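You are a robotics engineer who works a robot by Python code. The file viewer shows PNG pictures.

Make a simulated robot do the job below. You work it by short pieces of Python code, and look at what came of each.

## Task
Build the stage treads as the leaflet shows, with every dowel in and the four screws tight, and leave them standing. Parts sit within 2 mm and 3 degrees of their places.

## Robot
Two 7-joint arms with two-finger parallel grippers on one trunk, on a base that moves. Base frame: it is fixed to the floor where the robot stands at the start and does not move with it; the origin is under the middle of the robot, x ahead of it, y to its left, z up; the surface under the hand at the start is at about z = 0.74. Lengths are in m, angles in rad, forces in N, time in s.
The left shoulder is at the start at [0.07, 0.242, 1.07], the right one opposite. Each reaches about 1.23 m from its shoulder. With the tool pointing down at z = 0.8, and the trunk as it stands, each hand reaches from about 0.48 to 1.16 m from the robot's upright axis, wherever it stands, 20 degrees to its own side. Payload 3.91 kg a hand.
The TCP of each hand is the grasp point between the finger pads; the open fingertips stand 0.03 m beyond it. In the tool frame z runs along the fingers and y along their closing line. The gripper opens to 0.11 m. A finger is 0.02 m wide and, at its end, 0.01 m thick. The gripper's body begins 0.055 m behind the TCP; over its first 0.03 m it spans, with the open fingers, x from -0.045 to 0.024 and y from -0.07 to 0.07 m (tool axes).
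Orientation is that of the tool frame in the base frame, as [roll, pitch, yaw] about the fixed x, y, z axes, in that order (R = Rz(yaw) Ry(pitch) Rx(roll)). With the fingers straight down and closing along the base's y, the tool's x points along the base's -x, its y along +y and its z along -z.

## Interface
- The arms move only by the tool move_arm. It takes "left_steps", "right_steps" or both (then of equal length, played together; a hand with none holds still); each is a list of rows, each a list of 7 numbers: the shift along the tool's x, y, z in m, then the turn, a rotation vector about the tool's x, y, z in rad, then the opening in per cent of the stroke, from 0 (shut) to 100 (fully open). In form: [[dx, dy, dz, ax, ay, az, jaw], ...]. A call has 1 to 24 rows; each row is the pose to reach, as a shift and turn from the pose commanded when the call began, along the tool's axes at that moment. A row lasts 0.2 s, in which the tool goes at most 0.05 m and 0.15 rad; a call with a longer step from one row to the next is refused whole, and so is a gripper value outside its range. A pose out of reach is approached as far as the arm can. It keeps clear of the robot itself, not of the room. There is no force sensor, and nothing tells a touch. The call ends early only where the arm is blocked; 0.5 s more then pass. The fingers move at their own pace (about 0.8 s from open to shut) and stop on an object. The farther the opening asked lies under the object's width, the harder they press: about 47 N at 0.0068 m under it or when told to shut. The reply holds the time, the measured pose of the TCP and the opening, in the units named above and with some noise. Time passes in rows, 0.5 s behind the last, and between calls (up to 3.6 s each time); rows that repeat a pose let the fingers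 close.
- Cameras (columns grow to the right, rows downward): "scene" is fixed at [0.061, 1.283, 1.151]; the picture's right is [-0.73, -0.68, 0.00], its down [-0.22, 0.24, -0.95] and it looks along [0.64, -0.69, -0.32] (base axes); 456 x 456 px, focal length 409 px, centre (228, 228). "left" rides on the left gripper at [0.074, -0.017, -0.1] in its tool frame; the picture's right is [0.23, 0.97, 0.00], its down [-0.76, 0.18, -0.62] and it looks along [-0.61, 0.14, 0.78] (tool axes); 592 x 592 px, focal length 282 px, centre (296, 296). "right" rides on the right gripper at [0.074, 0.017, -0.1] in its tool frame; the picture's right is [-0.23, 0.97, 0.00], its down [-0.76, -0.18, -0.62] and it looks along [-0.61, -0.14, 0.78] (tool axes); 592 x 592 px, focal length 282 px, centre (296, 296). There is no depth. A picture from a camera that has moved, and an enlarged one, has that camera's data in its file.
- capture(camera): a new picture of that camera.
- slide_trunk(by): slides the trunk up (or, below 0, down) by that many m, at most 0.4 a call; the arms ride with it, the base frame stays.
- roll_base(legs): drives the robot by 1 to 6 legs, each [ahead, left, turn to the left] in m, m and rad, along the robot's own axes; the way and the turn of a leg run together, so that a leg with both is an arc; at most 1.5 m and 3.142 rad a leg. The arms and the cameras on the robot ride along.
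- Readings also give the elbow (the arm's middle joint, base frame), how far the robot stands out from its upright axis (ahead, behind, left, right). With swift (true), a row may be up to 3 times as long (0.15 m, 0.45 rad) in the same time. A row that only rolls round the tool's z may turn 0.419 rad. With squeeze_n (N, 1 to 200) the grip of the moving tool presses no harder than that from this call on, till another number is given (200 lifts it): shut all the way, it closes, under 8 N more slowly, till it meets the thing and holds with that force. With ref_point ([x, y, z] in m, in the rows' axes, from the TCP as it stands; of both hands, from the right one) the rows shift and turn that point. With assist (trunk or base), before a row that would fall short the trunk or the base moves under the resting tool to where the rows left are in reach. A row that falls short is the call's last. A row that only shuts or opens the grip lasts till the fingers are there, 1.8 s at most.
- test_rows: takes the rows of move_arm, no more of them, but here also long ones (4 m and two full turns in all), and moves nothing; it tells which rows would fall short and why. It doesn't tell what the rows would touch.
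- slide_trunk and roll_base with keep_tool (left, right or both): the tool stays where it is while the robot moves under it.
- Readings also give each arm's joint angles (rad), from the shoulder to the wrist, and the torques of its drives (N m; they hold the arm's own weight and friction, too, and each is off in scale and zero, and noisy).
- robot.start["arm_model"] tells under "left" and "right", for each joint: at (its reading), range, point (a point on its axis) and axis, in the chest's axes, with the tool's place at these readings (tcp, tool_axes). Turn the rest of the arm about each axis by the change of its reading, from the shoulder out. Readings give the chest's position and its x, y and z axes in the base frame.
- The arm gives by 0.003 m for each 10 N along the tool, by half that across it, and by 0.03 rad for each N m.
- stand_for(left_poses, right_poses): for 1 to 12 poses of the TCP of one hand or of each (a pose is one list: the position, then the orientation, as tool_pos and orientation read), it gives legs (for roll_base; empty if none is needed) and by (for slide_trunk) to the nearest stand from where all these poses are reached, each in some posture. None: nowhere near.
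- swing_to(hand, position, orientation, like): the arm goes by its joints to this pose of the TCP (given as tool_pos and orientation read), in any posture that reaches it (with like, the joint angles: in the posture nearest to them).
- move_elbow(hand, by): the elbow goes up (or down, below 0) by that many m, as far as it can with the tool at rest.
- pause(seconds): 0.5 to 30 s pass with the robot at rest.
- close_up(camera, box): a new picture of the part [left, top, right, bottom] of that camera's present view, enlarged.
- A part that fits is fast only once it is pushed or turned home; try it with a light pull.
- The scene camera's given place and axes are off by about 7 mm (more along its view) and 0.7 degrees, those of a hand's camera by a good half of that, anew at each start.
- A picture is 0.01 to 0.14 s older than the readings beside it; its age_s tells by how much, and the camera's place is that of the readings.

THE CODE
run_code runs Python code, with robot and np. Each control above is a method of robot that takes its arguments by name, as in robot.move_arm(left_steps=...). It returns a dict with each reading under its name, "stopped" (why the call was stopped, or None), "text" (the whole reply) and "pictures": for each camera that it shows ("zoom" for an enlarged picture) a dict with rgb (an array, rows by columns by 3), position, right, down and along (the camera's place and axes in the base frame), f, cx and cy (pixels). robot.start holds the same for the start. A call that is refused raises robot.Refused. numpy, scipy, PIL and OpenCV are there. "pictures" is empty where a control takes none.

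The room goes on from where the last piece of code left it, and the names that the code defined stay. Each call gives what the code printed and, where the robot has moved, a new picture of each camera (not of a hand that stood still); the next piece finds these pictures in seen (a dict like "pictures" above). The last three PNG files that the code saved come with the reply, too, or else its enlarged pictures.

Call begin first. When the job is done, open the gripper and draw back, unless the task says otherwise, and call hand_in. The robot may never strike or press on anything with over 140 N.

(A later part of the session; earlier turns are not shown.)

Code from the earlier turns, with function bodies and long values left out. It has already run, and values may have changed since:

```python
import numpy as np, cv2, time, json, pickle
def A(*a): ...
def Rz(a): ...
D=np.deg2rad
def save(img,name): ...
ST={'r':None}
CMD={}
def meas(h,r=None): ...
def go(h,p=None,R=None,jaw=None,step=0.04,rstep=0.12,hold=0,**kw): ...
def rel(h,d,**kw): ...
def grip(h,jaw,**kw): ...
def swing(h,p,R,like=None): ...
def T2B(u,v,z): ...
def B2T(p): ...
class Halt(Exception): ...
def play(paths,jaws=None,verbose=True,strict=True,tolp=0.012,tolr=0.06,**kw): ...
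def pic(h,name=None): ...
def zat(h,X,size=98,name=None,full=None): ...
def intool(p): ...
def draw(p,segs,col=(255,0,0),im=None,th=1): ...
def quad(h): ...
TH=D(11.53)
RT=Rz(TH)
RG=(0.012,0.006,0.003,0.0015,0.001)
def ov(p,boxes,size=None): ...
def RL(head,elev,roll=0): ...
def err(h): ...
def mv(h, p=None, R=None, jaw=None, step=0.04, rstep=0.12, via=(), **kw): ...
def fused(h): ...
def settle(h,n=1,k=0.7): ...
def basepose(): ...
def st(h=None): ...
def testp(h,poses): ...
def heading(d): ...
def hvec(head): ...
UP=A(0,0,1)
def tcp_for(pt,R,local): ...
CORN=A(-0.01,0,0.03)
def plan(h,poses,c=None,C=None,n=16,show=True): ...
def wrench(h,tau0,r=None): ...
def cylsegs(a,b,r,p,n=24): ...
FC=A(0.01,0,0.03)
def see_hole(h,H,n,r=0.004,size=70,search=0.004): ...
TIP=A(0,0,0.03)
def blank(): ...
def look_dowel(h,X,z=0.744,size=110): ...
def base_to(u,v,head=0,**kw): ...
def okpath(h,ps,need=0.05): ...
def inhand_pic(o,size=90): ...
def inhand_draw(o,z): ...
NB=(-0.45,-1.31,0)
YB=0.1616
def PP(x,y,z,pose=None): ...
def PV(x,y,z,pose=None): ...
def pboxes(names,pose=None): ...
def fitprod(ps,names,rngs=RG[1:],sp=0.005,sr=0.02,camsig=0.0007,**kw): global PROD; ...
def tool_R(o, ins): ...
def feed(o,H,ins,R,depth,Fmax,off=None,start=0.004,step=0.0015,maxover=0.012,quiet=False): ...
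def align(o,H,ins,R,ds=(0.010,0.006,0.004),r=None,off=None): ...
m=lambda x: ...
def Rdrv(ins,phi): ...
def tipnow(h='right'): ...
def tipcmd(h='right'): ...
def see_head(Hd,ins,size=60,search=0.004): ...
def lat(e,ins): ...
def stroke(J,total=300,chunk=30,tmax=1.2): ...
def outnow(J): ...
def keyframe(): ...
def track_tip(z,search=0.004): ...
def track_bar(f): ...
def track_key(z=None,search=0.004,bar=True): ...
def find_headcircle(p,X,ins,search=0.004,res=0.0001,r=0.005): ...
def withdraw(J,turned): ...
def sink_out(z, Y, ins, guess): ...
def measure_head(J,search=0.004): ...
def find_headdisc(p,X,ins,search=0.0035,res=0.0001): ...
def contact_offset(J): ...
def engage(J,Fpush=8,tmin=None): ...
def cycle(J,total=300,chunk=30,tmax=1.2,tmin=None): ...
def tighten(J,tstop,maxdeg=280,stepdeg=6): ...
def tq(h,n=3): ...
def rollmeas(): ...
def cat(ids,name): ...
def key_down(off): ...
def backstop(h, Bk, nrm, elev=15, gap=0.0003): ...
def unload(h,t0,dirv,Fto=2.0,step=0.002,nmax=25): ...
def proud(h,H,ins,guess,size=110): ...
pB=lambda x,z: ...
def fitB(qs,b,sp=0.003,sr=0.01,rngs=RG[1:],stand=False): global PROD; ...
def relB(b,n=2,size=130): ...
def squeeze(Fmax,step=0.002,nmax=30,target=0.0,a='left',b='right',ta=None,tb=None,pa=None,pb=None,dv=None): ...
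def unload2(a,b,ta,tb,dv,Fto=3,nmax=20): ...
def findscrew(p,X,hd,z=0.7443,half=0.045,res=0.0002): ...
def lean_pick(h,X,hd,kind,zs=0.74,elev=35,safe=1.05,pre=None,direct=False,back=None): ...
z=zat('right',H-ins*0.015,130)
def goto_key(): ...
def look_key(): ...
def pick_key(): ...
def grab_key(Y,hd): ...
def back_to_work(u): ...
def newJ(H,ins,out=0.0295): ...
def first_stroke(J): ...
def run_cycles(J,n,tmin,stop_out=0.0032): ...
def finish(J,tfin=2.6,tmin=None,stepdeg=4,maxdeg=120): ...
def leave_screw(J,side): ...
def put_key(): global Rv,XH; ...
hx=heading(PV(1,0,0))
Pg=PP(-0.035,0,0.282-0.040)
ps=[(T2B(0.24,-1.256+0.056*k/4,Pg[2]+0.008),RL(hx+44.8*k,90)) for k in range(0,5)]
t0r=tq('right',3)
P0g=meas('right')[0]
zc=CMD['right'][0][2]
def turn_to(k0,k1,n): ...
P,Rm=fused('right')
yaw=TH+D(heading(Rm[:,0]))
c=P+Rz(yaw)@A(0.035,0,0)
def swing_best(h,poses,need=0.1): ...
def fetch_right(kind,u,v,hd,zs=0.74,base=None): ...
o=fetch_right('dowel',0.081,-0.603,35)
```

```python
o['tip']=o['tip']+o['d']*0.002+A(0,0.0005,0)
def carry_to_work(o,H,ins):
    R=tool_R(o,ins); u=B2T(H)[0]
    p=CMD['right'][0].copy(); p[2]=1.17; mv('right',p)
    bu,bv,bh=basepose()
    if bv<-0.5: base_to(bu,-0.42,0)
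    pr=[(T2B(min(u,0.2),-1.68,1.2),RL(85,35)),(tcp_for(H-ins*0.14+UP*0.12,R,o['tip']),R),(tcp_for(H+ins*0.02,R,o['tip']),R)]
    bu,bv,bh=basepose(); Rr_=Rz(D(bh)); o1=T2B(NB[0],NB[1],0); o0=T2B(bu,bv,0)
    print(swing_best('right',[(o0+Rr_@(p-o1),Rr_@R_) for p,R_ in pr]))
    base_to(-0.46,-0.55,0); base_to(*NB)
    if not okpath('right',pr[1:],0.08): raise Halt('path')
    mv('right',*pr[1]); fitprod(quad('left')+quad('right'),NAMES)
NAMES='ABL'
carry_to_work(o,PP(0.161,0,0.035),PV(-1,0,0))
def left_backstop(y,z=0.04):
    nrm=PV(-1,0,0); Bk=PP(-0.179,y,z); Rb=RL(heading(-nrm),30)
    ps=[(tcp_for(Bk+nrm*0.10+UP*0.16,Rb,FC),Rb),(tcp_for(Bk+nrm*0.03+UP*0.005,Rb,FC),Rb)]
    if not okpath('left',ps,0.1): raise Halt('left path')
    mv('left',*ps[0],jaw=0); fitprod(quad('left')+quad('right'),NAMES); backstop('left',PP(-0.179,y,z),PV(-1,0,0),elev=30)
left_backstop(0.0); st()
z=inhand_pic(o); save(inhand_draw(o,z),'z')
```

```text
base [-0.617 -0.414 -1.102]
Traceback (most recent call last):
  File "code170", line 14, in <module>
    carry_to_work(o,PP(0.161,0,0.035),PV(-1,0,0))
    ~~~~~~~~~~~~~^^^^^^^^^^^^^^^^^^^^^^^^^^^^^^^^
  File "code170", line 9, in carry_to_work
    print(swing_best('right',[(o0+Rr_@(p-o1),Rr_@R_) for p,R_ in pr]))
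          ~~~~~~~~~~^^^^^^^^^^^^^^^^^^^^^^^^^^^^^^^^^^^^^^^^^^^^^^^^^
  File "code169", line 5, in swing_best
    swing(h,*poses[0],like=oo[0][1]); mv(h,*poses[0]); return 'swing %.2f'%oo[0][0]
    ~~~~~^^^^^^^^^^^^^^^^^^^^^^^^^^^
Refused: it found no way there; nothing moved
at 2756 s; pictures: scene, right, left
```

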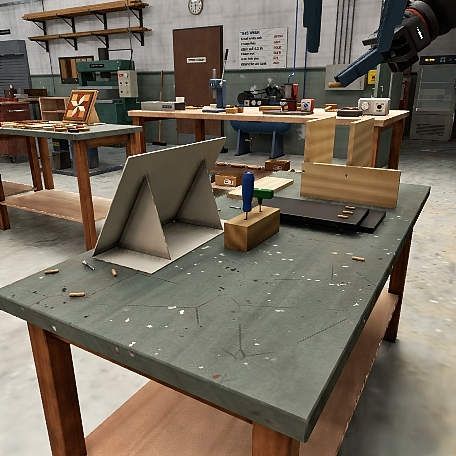

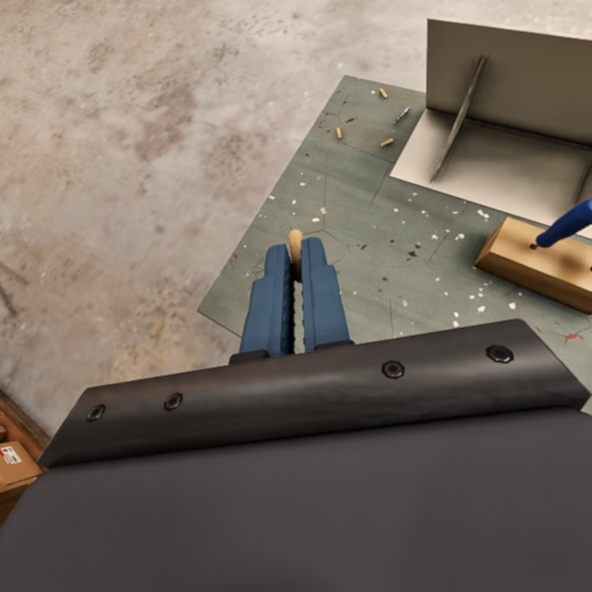

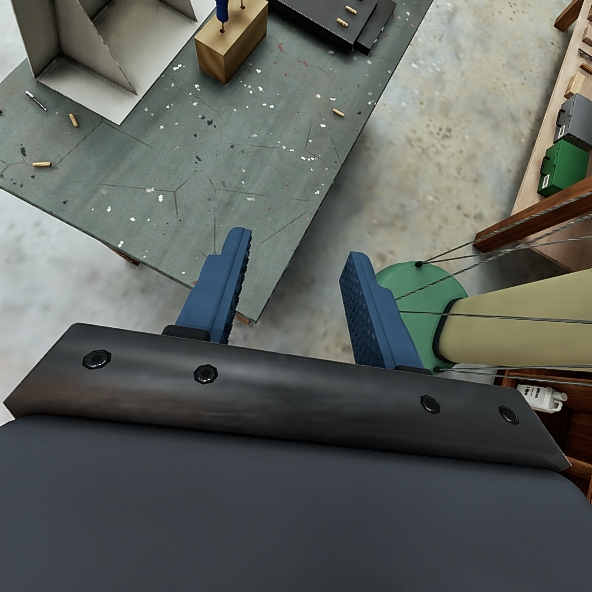

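```python
def swing_best(h,poses,need=0.1):
    if okpath(h,poses,need+0.05) and 'every row' in testp(h,poses): mv(h,*poses[0]); return 'line'
    oo=plan(h,poses,show=False); oo=[x for x in oo if x[0]>need and x[3]>0.95]; q=np.array(ST['r'][h+'_joint angles'])
    oo.sort(key=lambda x:-min(x[0],0.3)+0.02*np.abs(x[1]-q).sum())
    for x in oo:
        try: swing(h,*poses[0],like=x[1])
        except robot.Refused as e: print('refused',np.round(x[1],2)); continue
        mv(h,*poses[0]); return 'swing %.2f'%x[0]
    raise Halt('no posture')
def carry_to_work(o,H,ins):
    R=tool_R(o,ins); u=B2T(H)[0]
    p=CMD['right'][0].copy(); p[2]=1.17; mv('right',p)
    bu,bv,bh=basepose()
    if bv<-0.5: base_to(bu,-0.42,0)
    bu,bv,bh=basepose(); mv('right',T2B(bu+0.68,bv-0.2,1.18))
    pr=[(T2B(min(u,0.2),-1.68,1.2),RL(85,35)),(tcp_for(H-ins*0.14+UP*0.12,R,o['tip']),R),(tcp_for(H+ins*0.02,R,o['tip']),R)]
    Rr_=Rz(D(bh)); o1=T2B(NB[0],NB[1],0); o0=T2B(bu,bv,0)
    print(swing_best('right',[(o0+Rr_@(p-o1),Rr_@R_) for p,R_ in pr])); st('right')
    base_to(-0.46,-0.55,0); base_to(*NB)
    if not okpath('right',pr[1:],0.08): raise Halt('path')
    mv('right',*pr[1]); fitprod(quad('left')+quad('right'),NAMES)
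st('right')
carry_to_work(o,PP(0.161,0,0.035),PV(-1,0,0))
def left_backstop(y,z=0.04):
    nrm=PV(-1,0,0); Bk=PP(-0.179,y,z); Rb=RL(heading(-nrm),30)
    ps=[(tcp_for(Bk+nrm*0.10+UP*0.16,Rb,FC),Rb),(tcp_for(Bk+nrm*0.03+UP*0.005,Rb,FC),Rb)]
    if not okpath('left',ps,0.1): raise Halt('left path')
    mv('left',*ps[0],jaw=0); fitprod(quad('left')+quad('right'),NAMES); backstop('left',PP(-0.179,y,z),PV(-1,0,0),elev=30)
left_backstop(0.0); st()
z=inhand_pic(o); save(inhand_draw(o,z),'z')
```

```text
right T [ 0.0615 -0.3138  1.1687] z [ 0.65  0.5  -0.57] x [0.45 0.35 0.82] w 0.0062 q [ 1.8   0.5  -1.88  2.19  0.6  -0.93 -1.68] elb [-0.08 -0.9   1.42]
t 2756.1 base [-0.617 -0.414 -1.102] chest z 1.314
refused [ 1.22  1.38 -1.18  1.98 -0.8   1.08 -1.09]
refused [ 0.73  1.29 -0.6   1.98 -0.94  1.2  -0.98]
refused [ 0.55  1.16 -0.32  1.98  2.09 -1.33  2.25]
Traceback (most recent call last):
  File "code171", line 23, in <module>
    carry_to_work(o,PP(0.161,0,0.035),PV(-1,0,0))
    ~~~~~~~~~~~~~^^^^^^^^^^^^^^^^^^^^^^^^^^^^^^^^
  File "code171", line 18, in carry_to_work
    print(swing_best('right',[(o0+Rr_@(p-o1),Rr_@R_) for p,R_ in pr])); st('right')
          ~~~~~~~~~~^^^^^^^^^^^^^^^^^^^^^^^^^^^^^^^^^^^^^^^^^^^^^^^^^
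  File "code171", line 9, in swing_best
    raise Halt('no posture')
Halt: no posture
at 2761 s; pictures: scene, right
```

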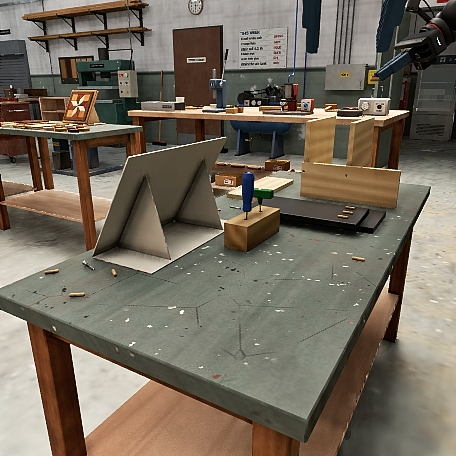

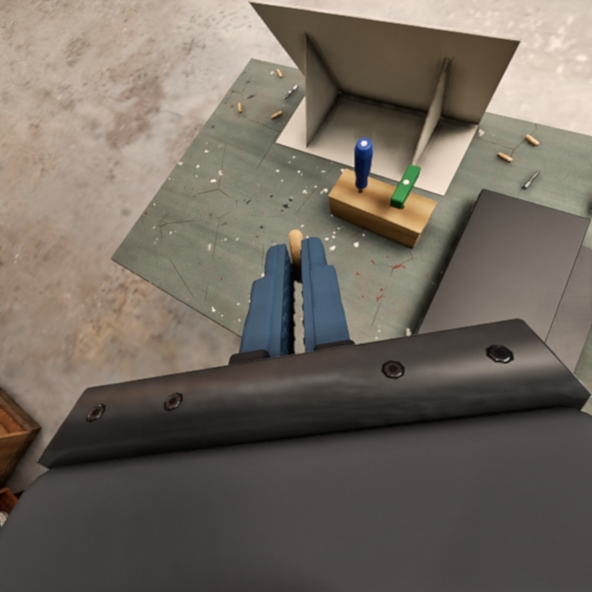

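```python
def yaw_path(P,h0,h1,elev=90):
    n=int(np.ceil(abs(h1-h0)/60)); return [(P,RL(a,elev)) for a in np.linspace(h0,h1,n+1)]
def mvs(h,ps,need=0.05,**kw):
    if not okpath(h,ps,need): raise Halt('path '+testp(h,ps[:3]))
    mv(h,*ps[-1],via=ps[:-1],**kw)
def carry_to_work(o,H,ins):
    R=tool_R(o,ins); u=B2T(H)[0]; h0=heading(CMD['right'][1][:,2])
    p=CMD['right'][0].copy(); p[2]=1.17; mv('right',p)
    bu,bv,bh=basepose(); P=T2B(bu+0.66,bv-0.2,1.15)
    if bv<-0.5: base_to(bu,-0.42,0); bu,bv,bh=basepose(); P=T2B(bu+0.66,bv-0.2,1.15)
    if ST['r']['right_joint angles'][6]<0: mvs('right',yaw_path(P,h0,-280)+[(T2B(bu+0.66,bv-0.37,1.2),RL(85,35))])
    else: mvs('right',[(T2B(bu+0.66,bv-0.37,1.2),RL(85,35))])
    st('right'); base_to(-0.46,-0.55,0); base_to(*NB)
    mvs('right',[(tcp_for(H-ins*0.14+UP*0.12,R,o['tip']),R)]); fitprod(quad('left')+quad('right'),NAMES)
carry_to_work(o,PP(0.161,0,0.035),PV(-1,0,0))
def left_backstop(y,z=0.04):
    nrm=PV(-1,0,0); Bk=PP(-0.179,y,z); Rb=RL(heading(-nrm),30)
    ps=[(tcp_for(Bk+nrm*0.10+UP*0.16,Rb,FC),Rb),(tcp_for(Bk+nrm*0.03+UP*0.005,Rb,FC),Rb)]
    if not okpath('left',ps,0.1): raise Halt('left path')
    mv('left',*ps[0],jaw=0); fitprod(quad('left')+quad('right'),NAMES); backstop('left',PP(-0.179,y,z),PV(-1,0,0),elev=30)
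left_backstop(0.0); st()
z=inhand_pic(o); save(inhand_draw(o,z),'z')
```

```text
right T [ 0.0438 -0.7845  1.2009] z [ 0.08  0.82 -0.57] x [0.05 0.57 0.82] w 0.0062 q [ 1.89  1.35 -1.94  1.96  2.5  -0.98  1.92] elb [-0.41 -1.18  1.35]
t 2776.4 base [-0.616 -0.414 -1.102] chest z 1.3159
base [-0.464 -0.547 -1.102]
base [-0.454 -1.303 -1.561]
  prod moved [ 1.1 -0.4] 0.01 at [ 0.249  -1.2395] -89.59
  prod moved [0.3 1. ] -0.04 at [ 0.2493 -1.2385] -89.63
  backstop gap 0.3
left T [ 0.2479 -1.0284  0.7857] z [ 0.01 -0.87 -0.5 ] x [ 0.   -0.5   0.87] w 0.0 q [ 0.88  1.04 -1.46  1.61 -0.67  0.78 -1.74] elb [-0.13 -0.62  1.13]
right T [ 0.2485 -1.5835  0.9159] z [-0.01  0.82 -0.57] x [-0.    0.57  0.82] w 0.0062 q [ 1.42  1.07 -1.92  1.77  2.54 -0.74  1.52] elb [-0.11 -2.01  1.26]
t 2795.2 base [-0.454 -1.302 -1.561] chest z 1.3156
at 2795 s; pictures: scene, right, left, z.png
```

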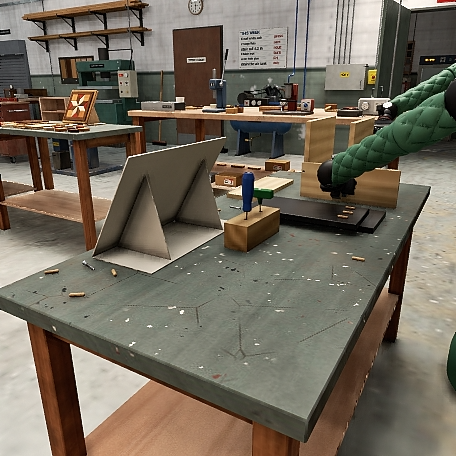

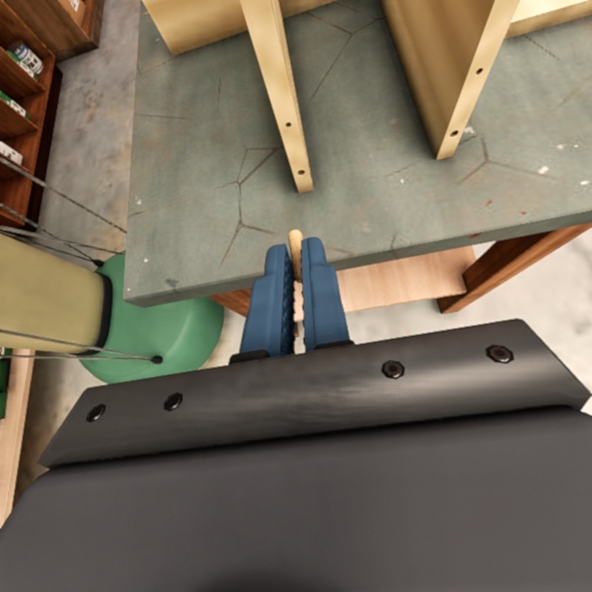

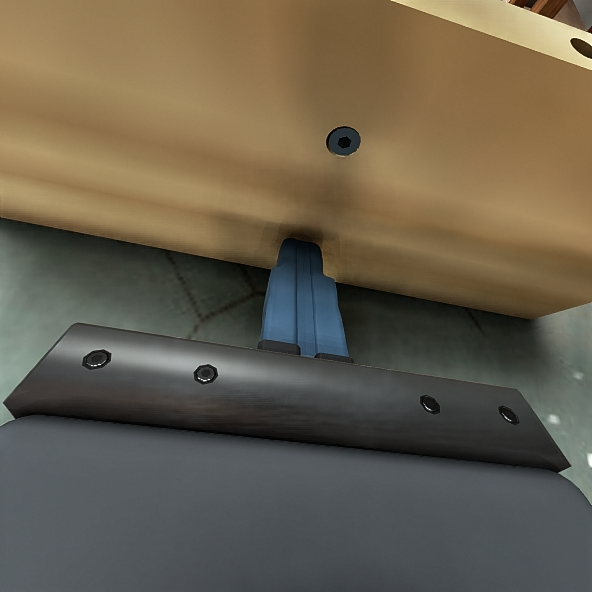

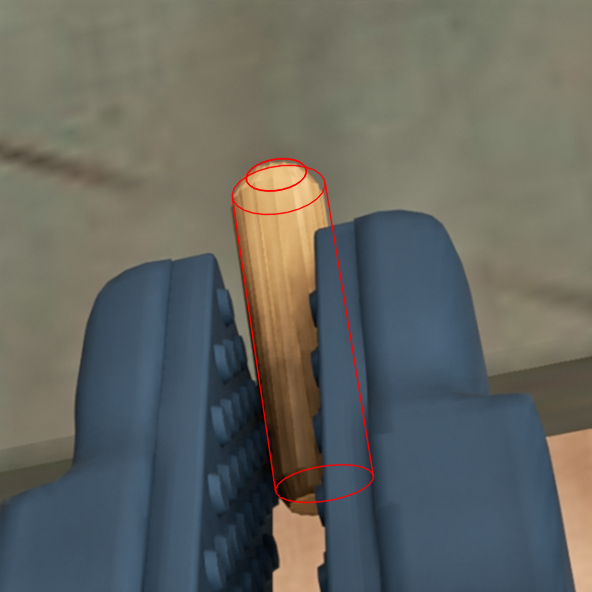

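```python
def start_dowel(o,H,ins):
    h=o['h']; R=tool_R(o,ins)
    mv(h,tcp_for(H-ins*0.03,R,o['tip']),R); settle(h)
    Hh,sc,z=see_hole(h,H,-ins,0.004,search=0.004); print('  hole',round(float(sc),2),np.round(RT.T@(Hh-H)*1000,1))
    if sc<0.7: raise Halt('hole')
    H=H+lat(Hh-H,ins)*0.6
    off,z=align(o,H,ins,R,ds=(0.012,0.008,0.006,0.005,0.004),r=0.004)
    g='left' if h=='right' else 'right'; r0=meas(g)[0]
    dep,f,off,t0=feed(o,H,ins,R,0.0135,22,off=off,step=0.0012)
    print('  backstop moved %.1f'%((meas(g)[0]-r0)@ins*1000)); z=zat(h,H,90); save(inhand_draw(o,intool(z)),'z'); return H,t0,R
ins=PV(-1,0,0); H,t0,R=start_dowel(o,PP(0.161,0,0.035),ins)
```

```text
hole 0.99 [ 1.  -0.  -0.1]
  align 0.012 0.98 [-1.2 -1.1 -0.6] [0.37 0.   1.35]
  align 0.008 0.98 [-1.3  0.1  0.2] [ 0.04  0.   -0.76]
  align 0.006 0.98 [-0.5 -0.4 -0.2] [-0.31 -0.    0.82]
  align 0.005 0.96 [-0.8  0.1  0.2] [ 0.77  0.   -0.2 ]
  align 0.004 0.88 [-1.3 -0.2  0. ] [-0.82 -0.01 -1.19]
  feed -2.8:-2.6/1N/2 -1.6:-0.5/1N/1 -0.4:-0.0/-2N/1 0.8:-0.3/2N/3 2.0:1.3/2N/1 3.2:3.3/3N/1 4.4:3.3/2N/1 5.6:3.8/5N/1 6.8:3.7/7N/2 8.0:5.1/10N/4 9.2:5.1/9N/2 10.4:5.5/11N/1 11.6:6.7/11N/1 12.8:7.5/14N/2 14.0:9.0/14N/2 15.2:9.2/13N/2 16.4:10.7/15N/3 17.6:12.3/15N/2 18.8:12.2/14N/1 20.0:12.4/17N/3 21.2:14.7/17N/1
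  backstop moved 3.8
at 2811 s; pictures: scene, right, left, z.png
```

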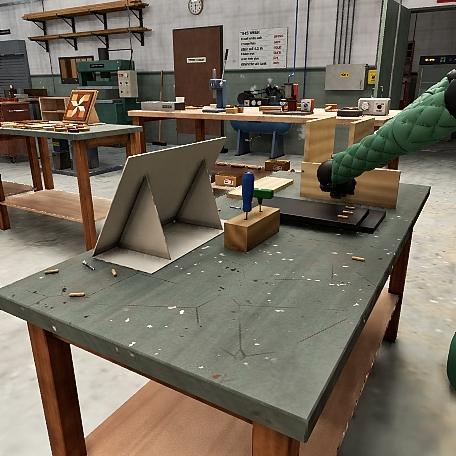

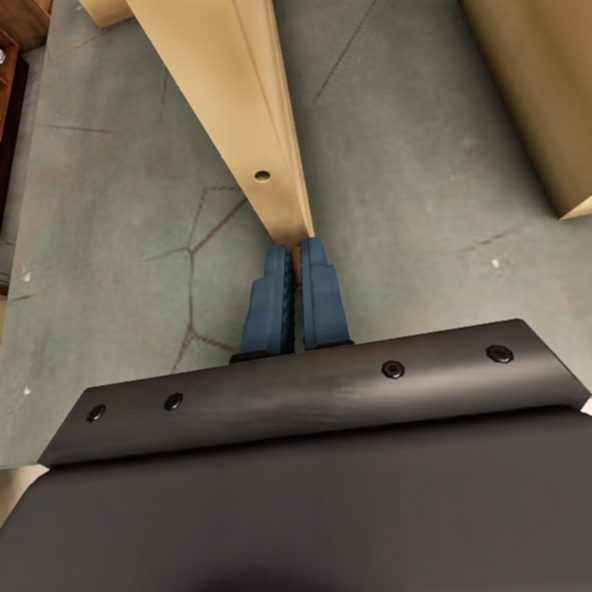

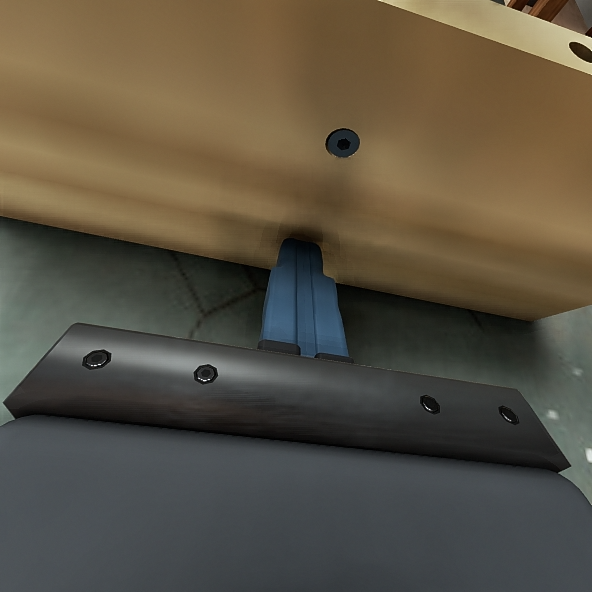

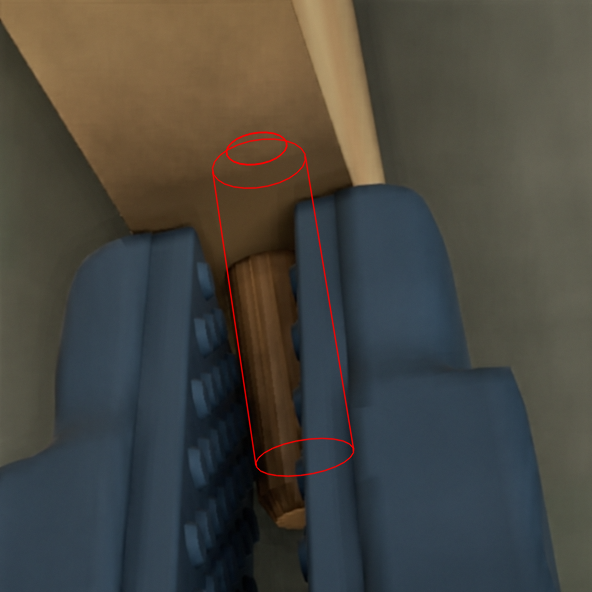

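```python
def press_dowel(h,H,ins,t0,R,o,Fmax=52):
    g='left' if h=='right' else 'right'
    unload(h,t0,ins); grip(h,22,hold=2); rel(h,-ins*0.035+UP*0.004,step=0.012,verbose=False)
    im1=proud(h,H+ins*0.001,ins,0.021)
    Rp=RL(heading(ins),15); pt=H-ins*0.030
    mv(h,tcp_for(pt-ins*0.015,Rp,TIP),Rp,jaw=0); settle(h); go(h,tcp_for(pt,Rp,TIP),Rp); settle(h)
    ta=tq(h,2); tb=tq(g,2); pa=meas(h)[0]; pb=meas(g)[0]
    squeeze(Fmax,step=0.0015,nmax=40,target=0.0,a=h,b=g,ta=ta,tb=tb,pa=pa,pb=pb,dv=ins)
    unload2(h,g,ta,tb,ins); rel(h,-ins*0.03+UP*0.01,step=0.012,verbose=False); rel(g,ins*0.03+UP*0.01,step=0.012,verbose=False)
    mv(h,tcp_for(H-ins*0.07+UP*0.01,R,TIP),R,jaw=45); return im1
im1=press_dowel('right',H,ins,t0,R,o)
fitprod(quad('left')+quad('right'),NAMES); H=PP(0.161,0,0.035); save(np.hstack([im1,proud('right',H,ins,0.010)]),'z')
```

```text
1.1(0):3/0[1] 3.5(-0):-0/0[1] 3.7(-0):1/0[3] 3.4(-0):0/0[2] 6.1(-0):1/1[0] 7.2(-0):2/-1[2] 7.3(-0):6/1[2] 7.5(-0):7/-0[1] 7.6(-0):12/2[4] 7.7(-0):16/3[5] 7.7(-0):17/1[1] 9.2(-0):15/2[2] 10.7(-0):18/3[3] 11.5(0):18/3[3] 13.6(-1):22/5[5] 13.0(-0):23/6[6] 13.7(1):23/7[4] 12.8(1):25/8[3] 15.3(0):25/7[6] 15.5(1):25/9[5] 16.5(1):26/10[4] 17.0(1):32/12[5] 16.3(1):30/14[6] 18.6(1):34/17[3] 19.2(1):35/21[1] 19.4(1):35/19[5] 19.7(2):39/20[4] 20.2(2):40/24[5] 21.7(2):41/25[6] 21.5(2):42/30[5] 22.7(2):43/30[6] 22.8(2):48/35[9] 24.0(2):51/36[8] 24.1(2):55/39[8]
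  unloaded 1.6 -0.7
  prod moved [-0.   6.5] -0.39 at [ 0.2492 -1.232 ] -90.02
at 2845 s; pictures: scene, right, left, z.png
```

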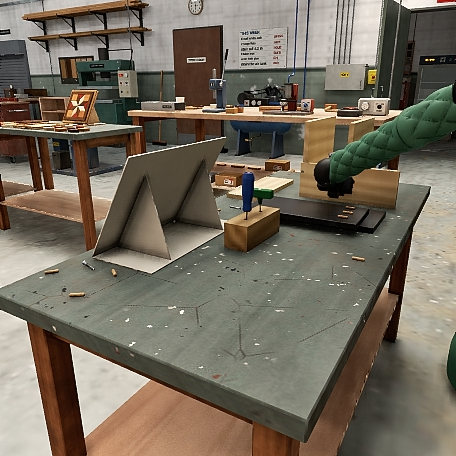

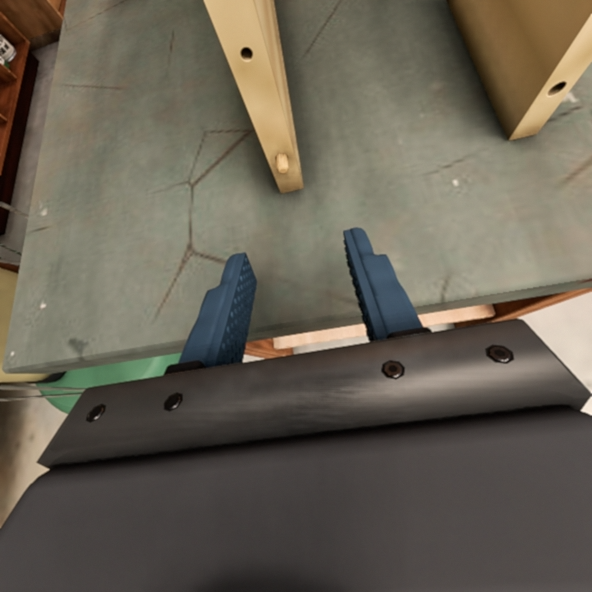

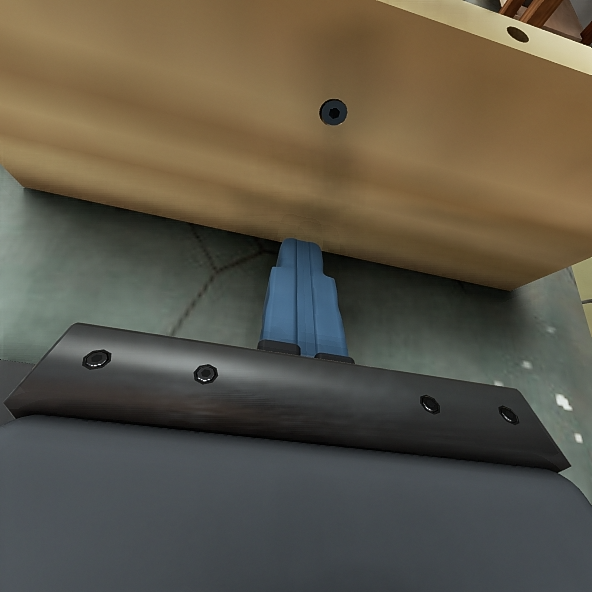

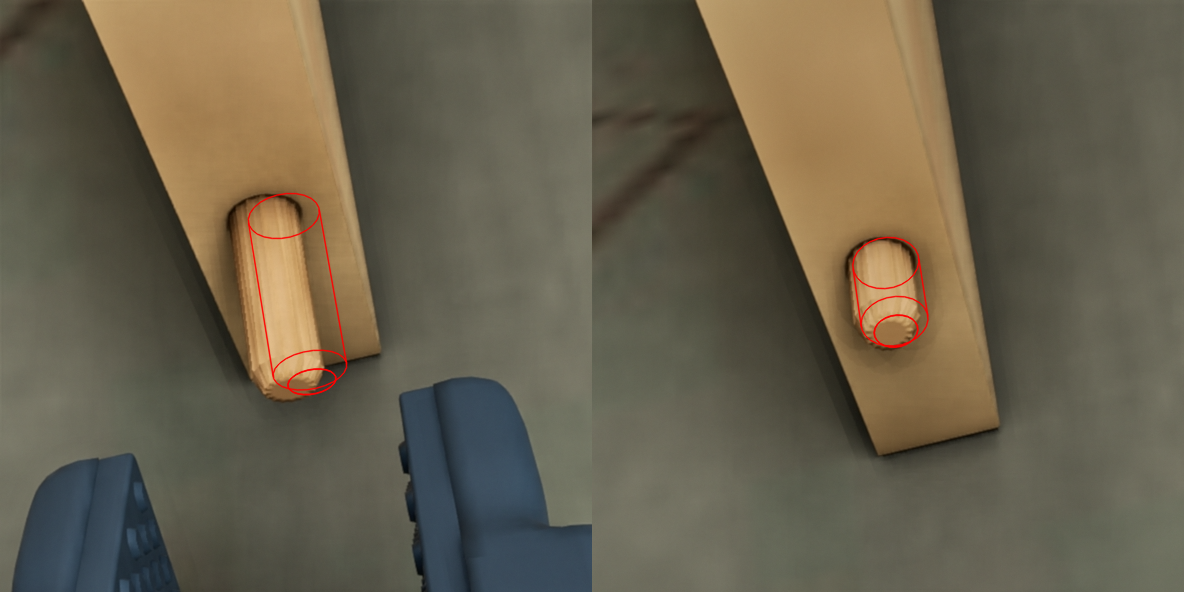

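```python
def leave_work():
    mv('left',CMD['left'][0]+UP*0.12+hvec(90)*0.03); mv('left',T2B(0.14,-0.85,1.2),RL(-70,40))
    p=CMD['right'][0]+hvec(-90)*0.08+UP*0.08; mv('right',p); mvs('right',[(T2B(0.2,-1.66,1.22),RL(88,40))])
def fetch_right(kind,u,v,hd,zs=0.74,base=None):
    X=T2B(u,v,zs+0.004); R=RL(hd,35); base=base or (min(-0.47,u-0.70),max(-0.58,v-0.03-0.15*np.sin(D(hd))))
    base_to(-0.46,-0.55,0); base_to(base[0],base[1],0); bu,bv,bh=basepose()
    pl=[(A(X[0],X[1],1.12)-hvec(hd)*0.03,R),(A(X[0],X[1],1.0)-hvec(hd)*0.03,R),(tcp_for(X+UP*0.06-hvec(hd)*0.03,R,CORN),R)]
    if ST['r']['right_joint angles'][6]>0.5:
        P=T2B(bu+0.66,bv-0.15,1.17); mvs('right',yaw_path(P,heading(CMD['right'][1][:,0]),hd+360))
    mvs('right',pl,jaw=26)
    o=lean_pick('right',X,hd,kind,zs=zs,direct=True); mv('right',CMD['right'][0]+UP*0.12)
    if kind=='dowel': o['tip']=o['tip']+o['d']*0.0015
    o['tip']=o['tip']+A(0,0.0005,0)
    z=inhand_pic(o,90 if kind=='dowel' else 120); save(np.hstack([inhand_draw(o,z),cv2.resize(o['im'],(592,592))]),'z'); return o
leave_work(); o=fetch_right('dowel',0.068,-0.546,0)
```

```text
base [-0.452 -0.54   0.044]
base [-0.632 -0.582 -0.243]
  dowel at [ 0.0693 -0.5464  0.744 ] 1.1 touch 0.8 w 0.0071 ax 8.7
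at 2889 s; pictures: scene, right, left, z.png
```

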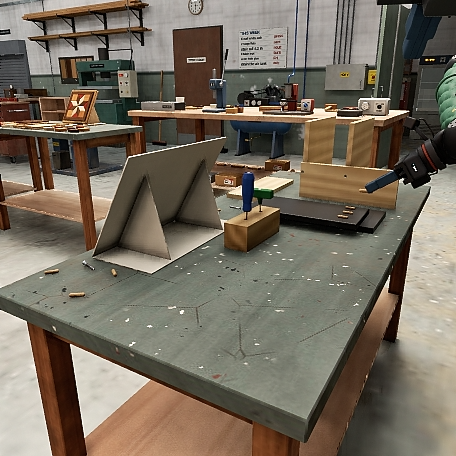

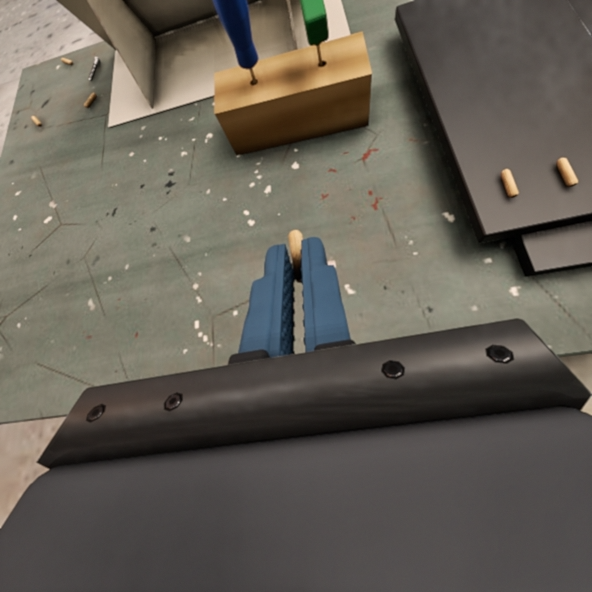

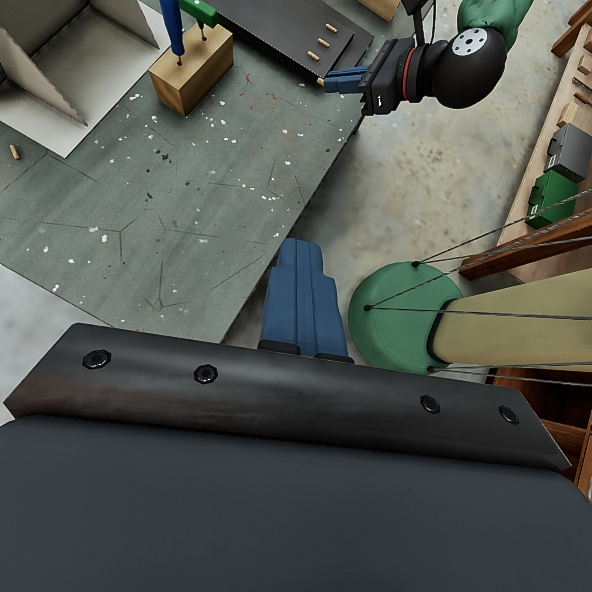

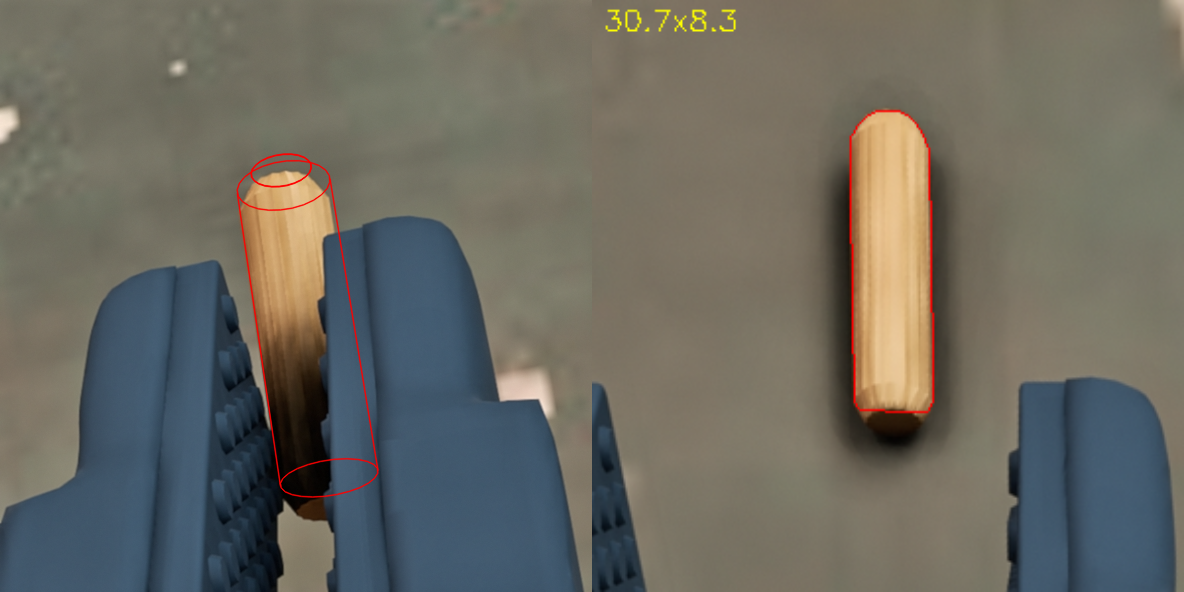

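```python
o['tip']=o['tip']-o['d']*0.0015
carry_to_work(o,PP(0.161,YB,0.035),PV(-1,0,0)); left_backstop(YB-0.003)
ins=PV(-1,0,0); H,t0,R=start_dowel(o,PP(0.161,YB,0.035),ins)
```

```text
base [-0.638 -0.416 -0.071]
right T [ 0.0212 -0.7859  1.1985] z [ 0.07  0.82 -0.57] x [0.05 0.57 0.82] w 0.0071 q [ 1.29  1.39 -1.29  1.98  2.36 -1.05  2.01] elb [-0.44 -1.18  1.3 ]
t 2908.4 base [-0.638 -0.416 -0.071] chest z 1.3234
base [-0.459 -0.551  0.044]
base [-0.448 -1.317  0.101]
  prod moved [ 0.2 -1.2] -0.03 at [ 0.2494 -1.2332] -90.05
  prod moved [0.6 0.9] 0.06 at [ 0.25   -1.2323] -90.0
  backstop gap 0.3
  hole 0.99 [-0.3 -0.1 -0.1]
  align 0.012 0.98 [0.1 0.1 0.1] [ 0.64  0.   -0.53]
  align 0.008 0.97 [-0.6  0.1  0.2] [-0.68 -0.    1.25]
  align 0.006 0.96 [0.5 0.5 0.2] [0.14 0.   1.37]
  align 0.005 0.95 [-0.5  1.   0.6] [-0.32 -0.   -0.38]
  align 0.004 0.95 [-0.6  1.   0.7] [-0.21 -0.   -0.43]
  feed -2.8:-3.0/-2N/1 -1.6:-0.7/-3N/3 -0.4:-0.7/0N/0 0.8:-0.6/1N/1 2.0:-0.5/6N/5 3.2:1.0/6N/2 4.4:1.0/7N/3 5.6:2.0/6N/3 6.8:2.0/8N/4 8.0:2.7/8N/2 9.2:4.3/8N/1 10.4:5.6/7N/1 11.6:6.8/8N/1 12.8:8.1/8N/3 14.0:8.9/8N/2 15.2:9.3/9N/1 16.4:11.4/9N/2 17.6:11.7/9N/2 18.8:11.8/14N/3 20.0:13.1/11N/1 21.2:13.1/14N/1 22.4:14.2/16N/1
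  backstop moved 4.3
at 2945 s; pictures: scene, right, left, z.png
```

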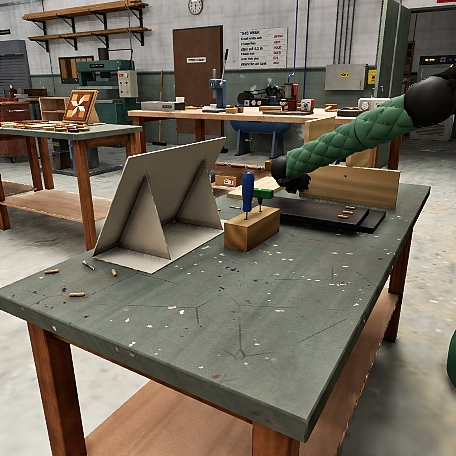

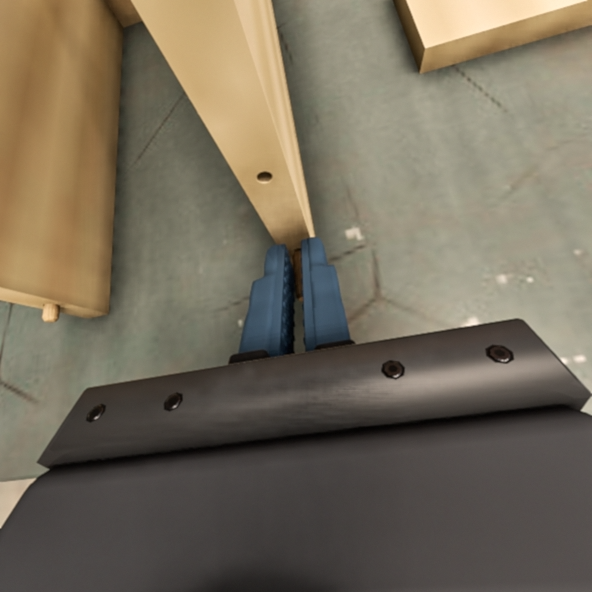

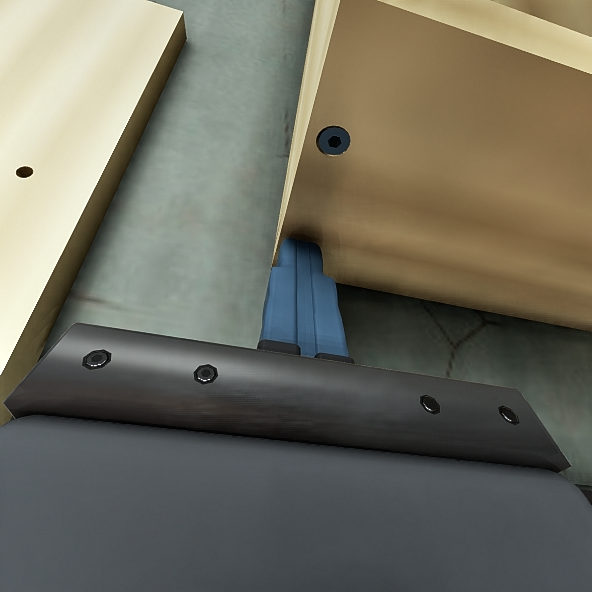

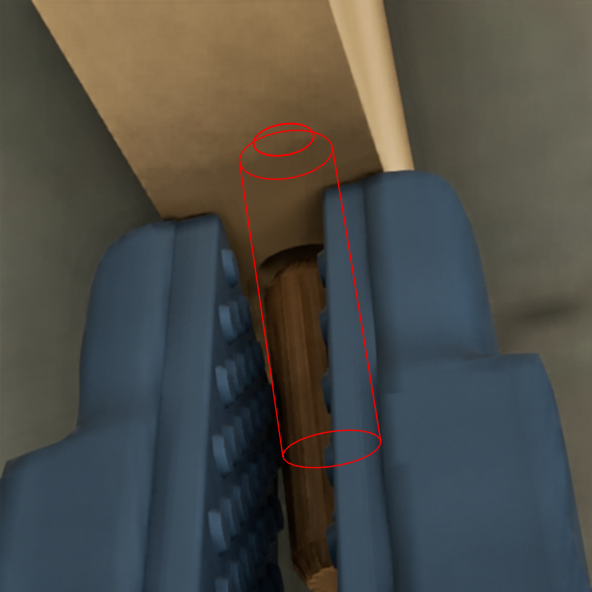

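```python
unload('right',t0,ins); rel('right',-ins*0.03,step=0.006,verbose=False)
z=inhand_pic(o,110); im=inhand_draw(o,z); print(ST['r']['right_gripper_width'])
rel('left',ins*0.03+UP*0.01,step=0.012,verbose=False)
fitprod(quad('left')+quad('right'),NAMES); H=PP(0.161,YB,0.035)
z2=zat('right',H,70); save(np.hstack([im,draw(z2,cylsegs(H,H+ins*1e-6,0.0043,z2))]),'z')
```

```text
0.007
  prod moved [0.1 2.2] 0.22 at [ 0.2501 -1.2301] -89.78
at 2949 s; pictures: scene, right, left, z.png
```

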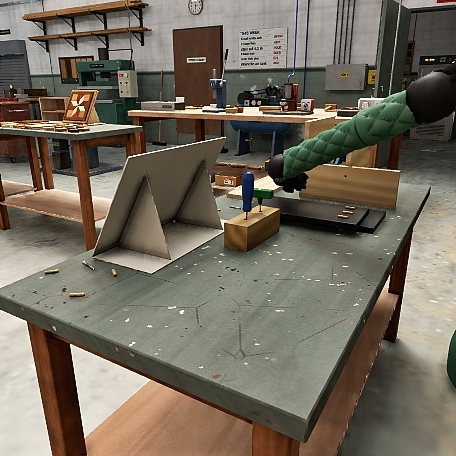

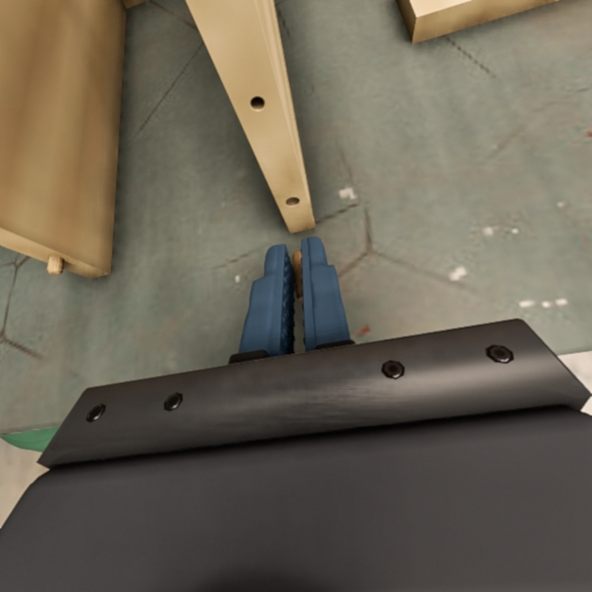

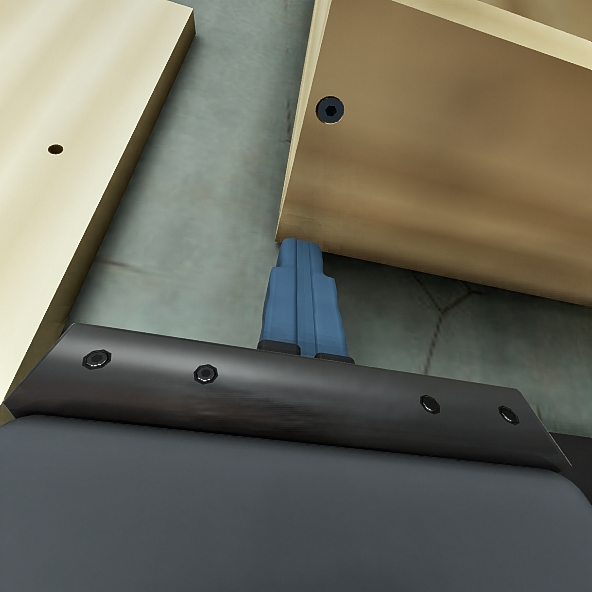

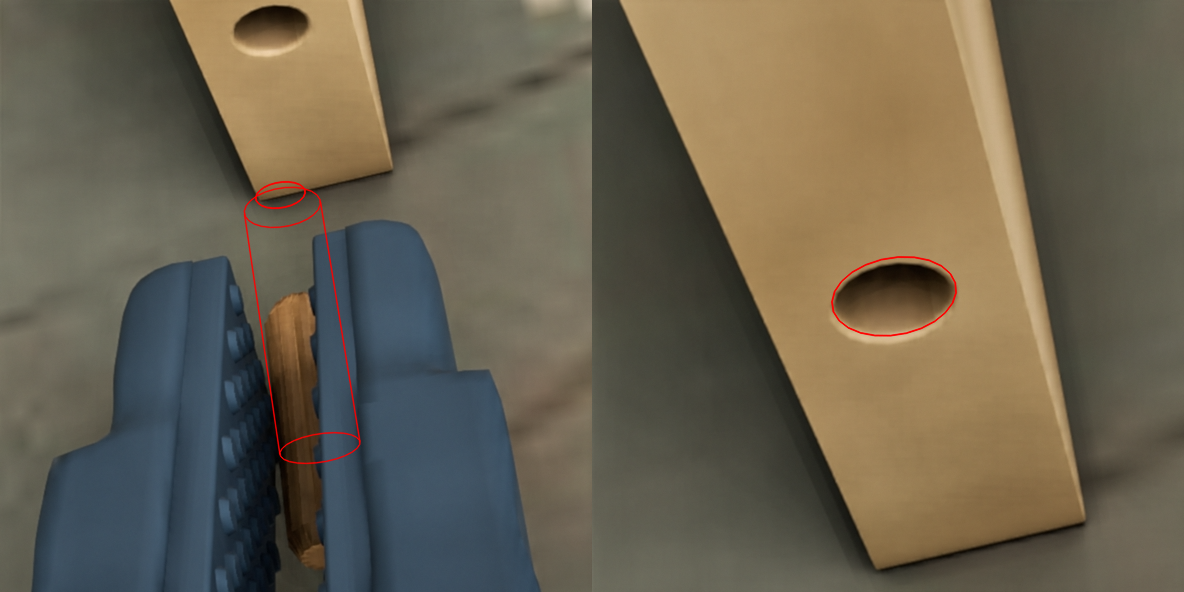

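```python
def touch_down(h,target,R,local,pre=0.003,Fstop=4.5,keep=1.5):
    go(h,tcp_for(target+UP*pre,R,local),R,step=0.01,verbose=False); t0=tq(h,3); dz=pre; log=[]
    while dz>-0.006:
        dz-=0.001; go(h,tcp_for(target+UP*dz,R,local),R,verbose=False); f=wrench(h,t0)[2]
        if f<-Fstop:
            go(h,verbose=False); f=(f+wrench(h,t0)[2])/2
        log.append(round(float(f),1))
        if f<-Fstop: break
    dz2=dz+(-f-keep)/4500
    go(h,tcp_for(target+UP*dz2,R,local),R,verbose=False); print('  touch',log,round(float(wrench(h,t0)[2]),1)); return dz2
R=RL(90,35); G=T2B(0.56,-1.42,0.74)
mv('right',CMD['right'][0]+hvec(-90)*0.04+UP*0.02); mvs('right',[(tcp_for(G+UP*0.05+hvec(-90)*0.03,R,CORN),R),(tcp_for(G+UP*0.014,R,CORN),R)]); settle('right')
dz=touch_down('right',G,R,CORN,pre=0.005,Fstop=3,keep=-1); print(dz)
grip('right',12,hold=3); grip('right',26,hold=1); go('right',CMD['right'][0]+UP*0.014-hvec(90)*0.02,step=0.008)
mv('right',tcp_for(G+UP*0.04-hvec(90)*0.048,R,CORN),R)
Y,dv,im=look_dowel('right',G); print(B2T(Y),heading(dv)); save(im,'z')
```

```text
touch [-0.1, -2.2, -3.1] -3.9
0.002912815994931239
[ 0.5618 -1.4232  0.744 ] 90.388519549473
at 2960 s; pictures: scene, right, z.png
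```

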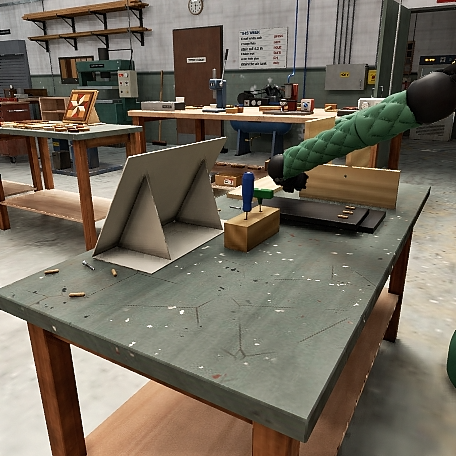

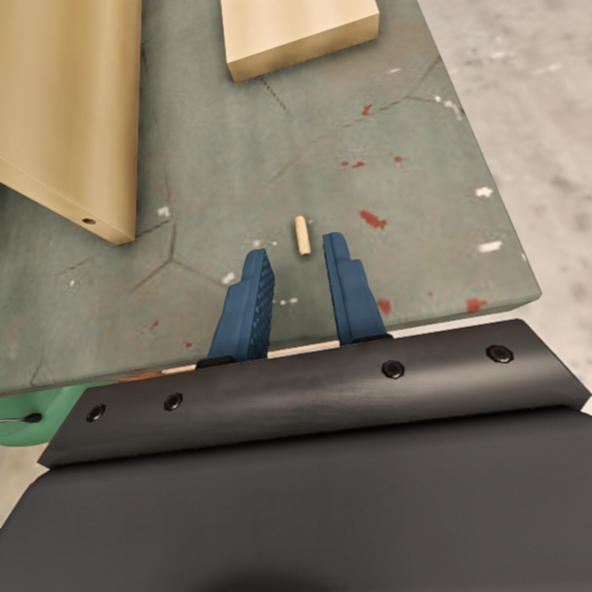

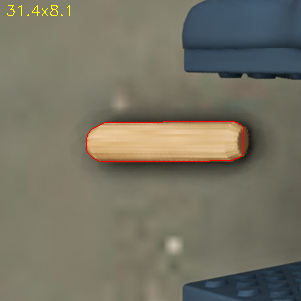

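```python
o=lean_pick('right',Y,90.4,'dowel',direct=True,back=0.007); o['tip']=o['tip']+A(0,0.0004,0)+o['d']*0.001
mv('right',CMD['right'][0]+UP*0.03+hvec(-90)*0.05)
z=inhand_pic(o); save(inhand_draw(o,z),'z')
```

```text
touch [-0.8, 0.6, -1.4, -1.4, -4.3, -4.3, -7.6] -7.1
  dowel at [ 0.5613 -1.4246  0.744 ] 90.5 touch -3.6 w 0.0065 ax 6.8
at 2975 s; pictures: scene, right, z.png
```

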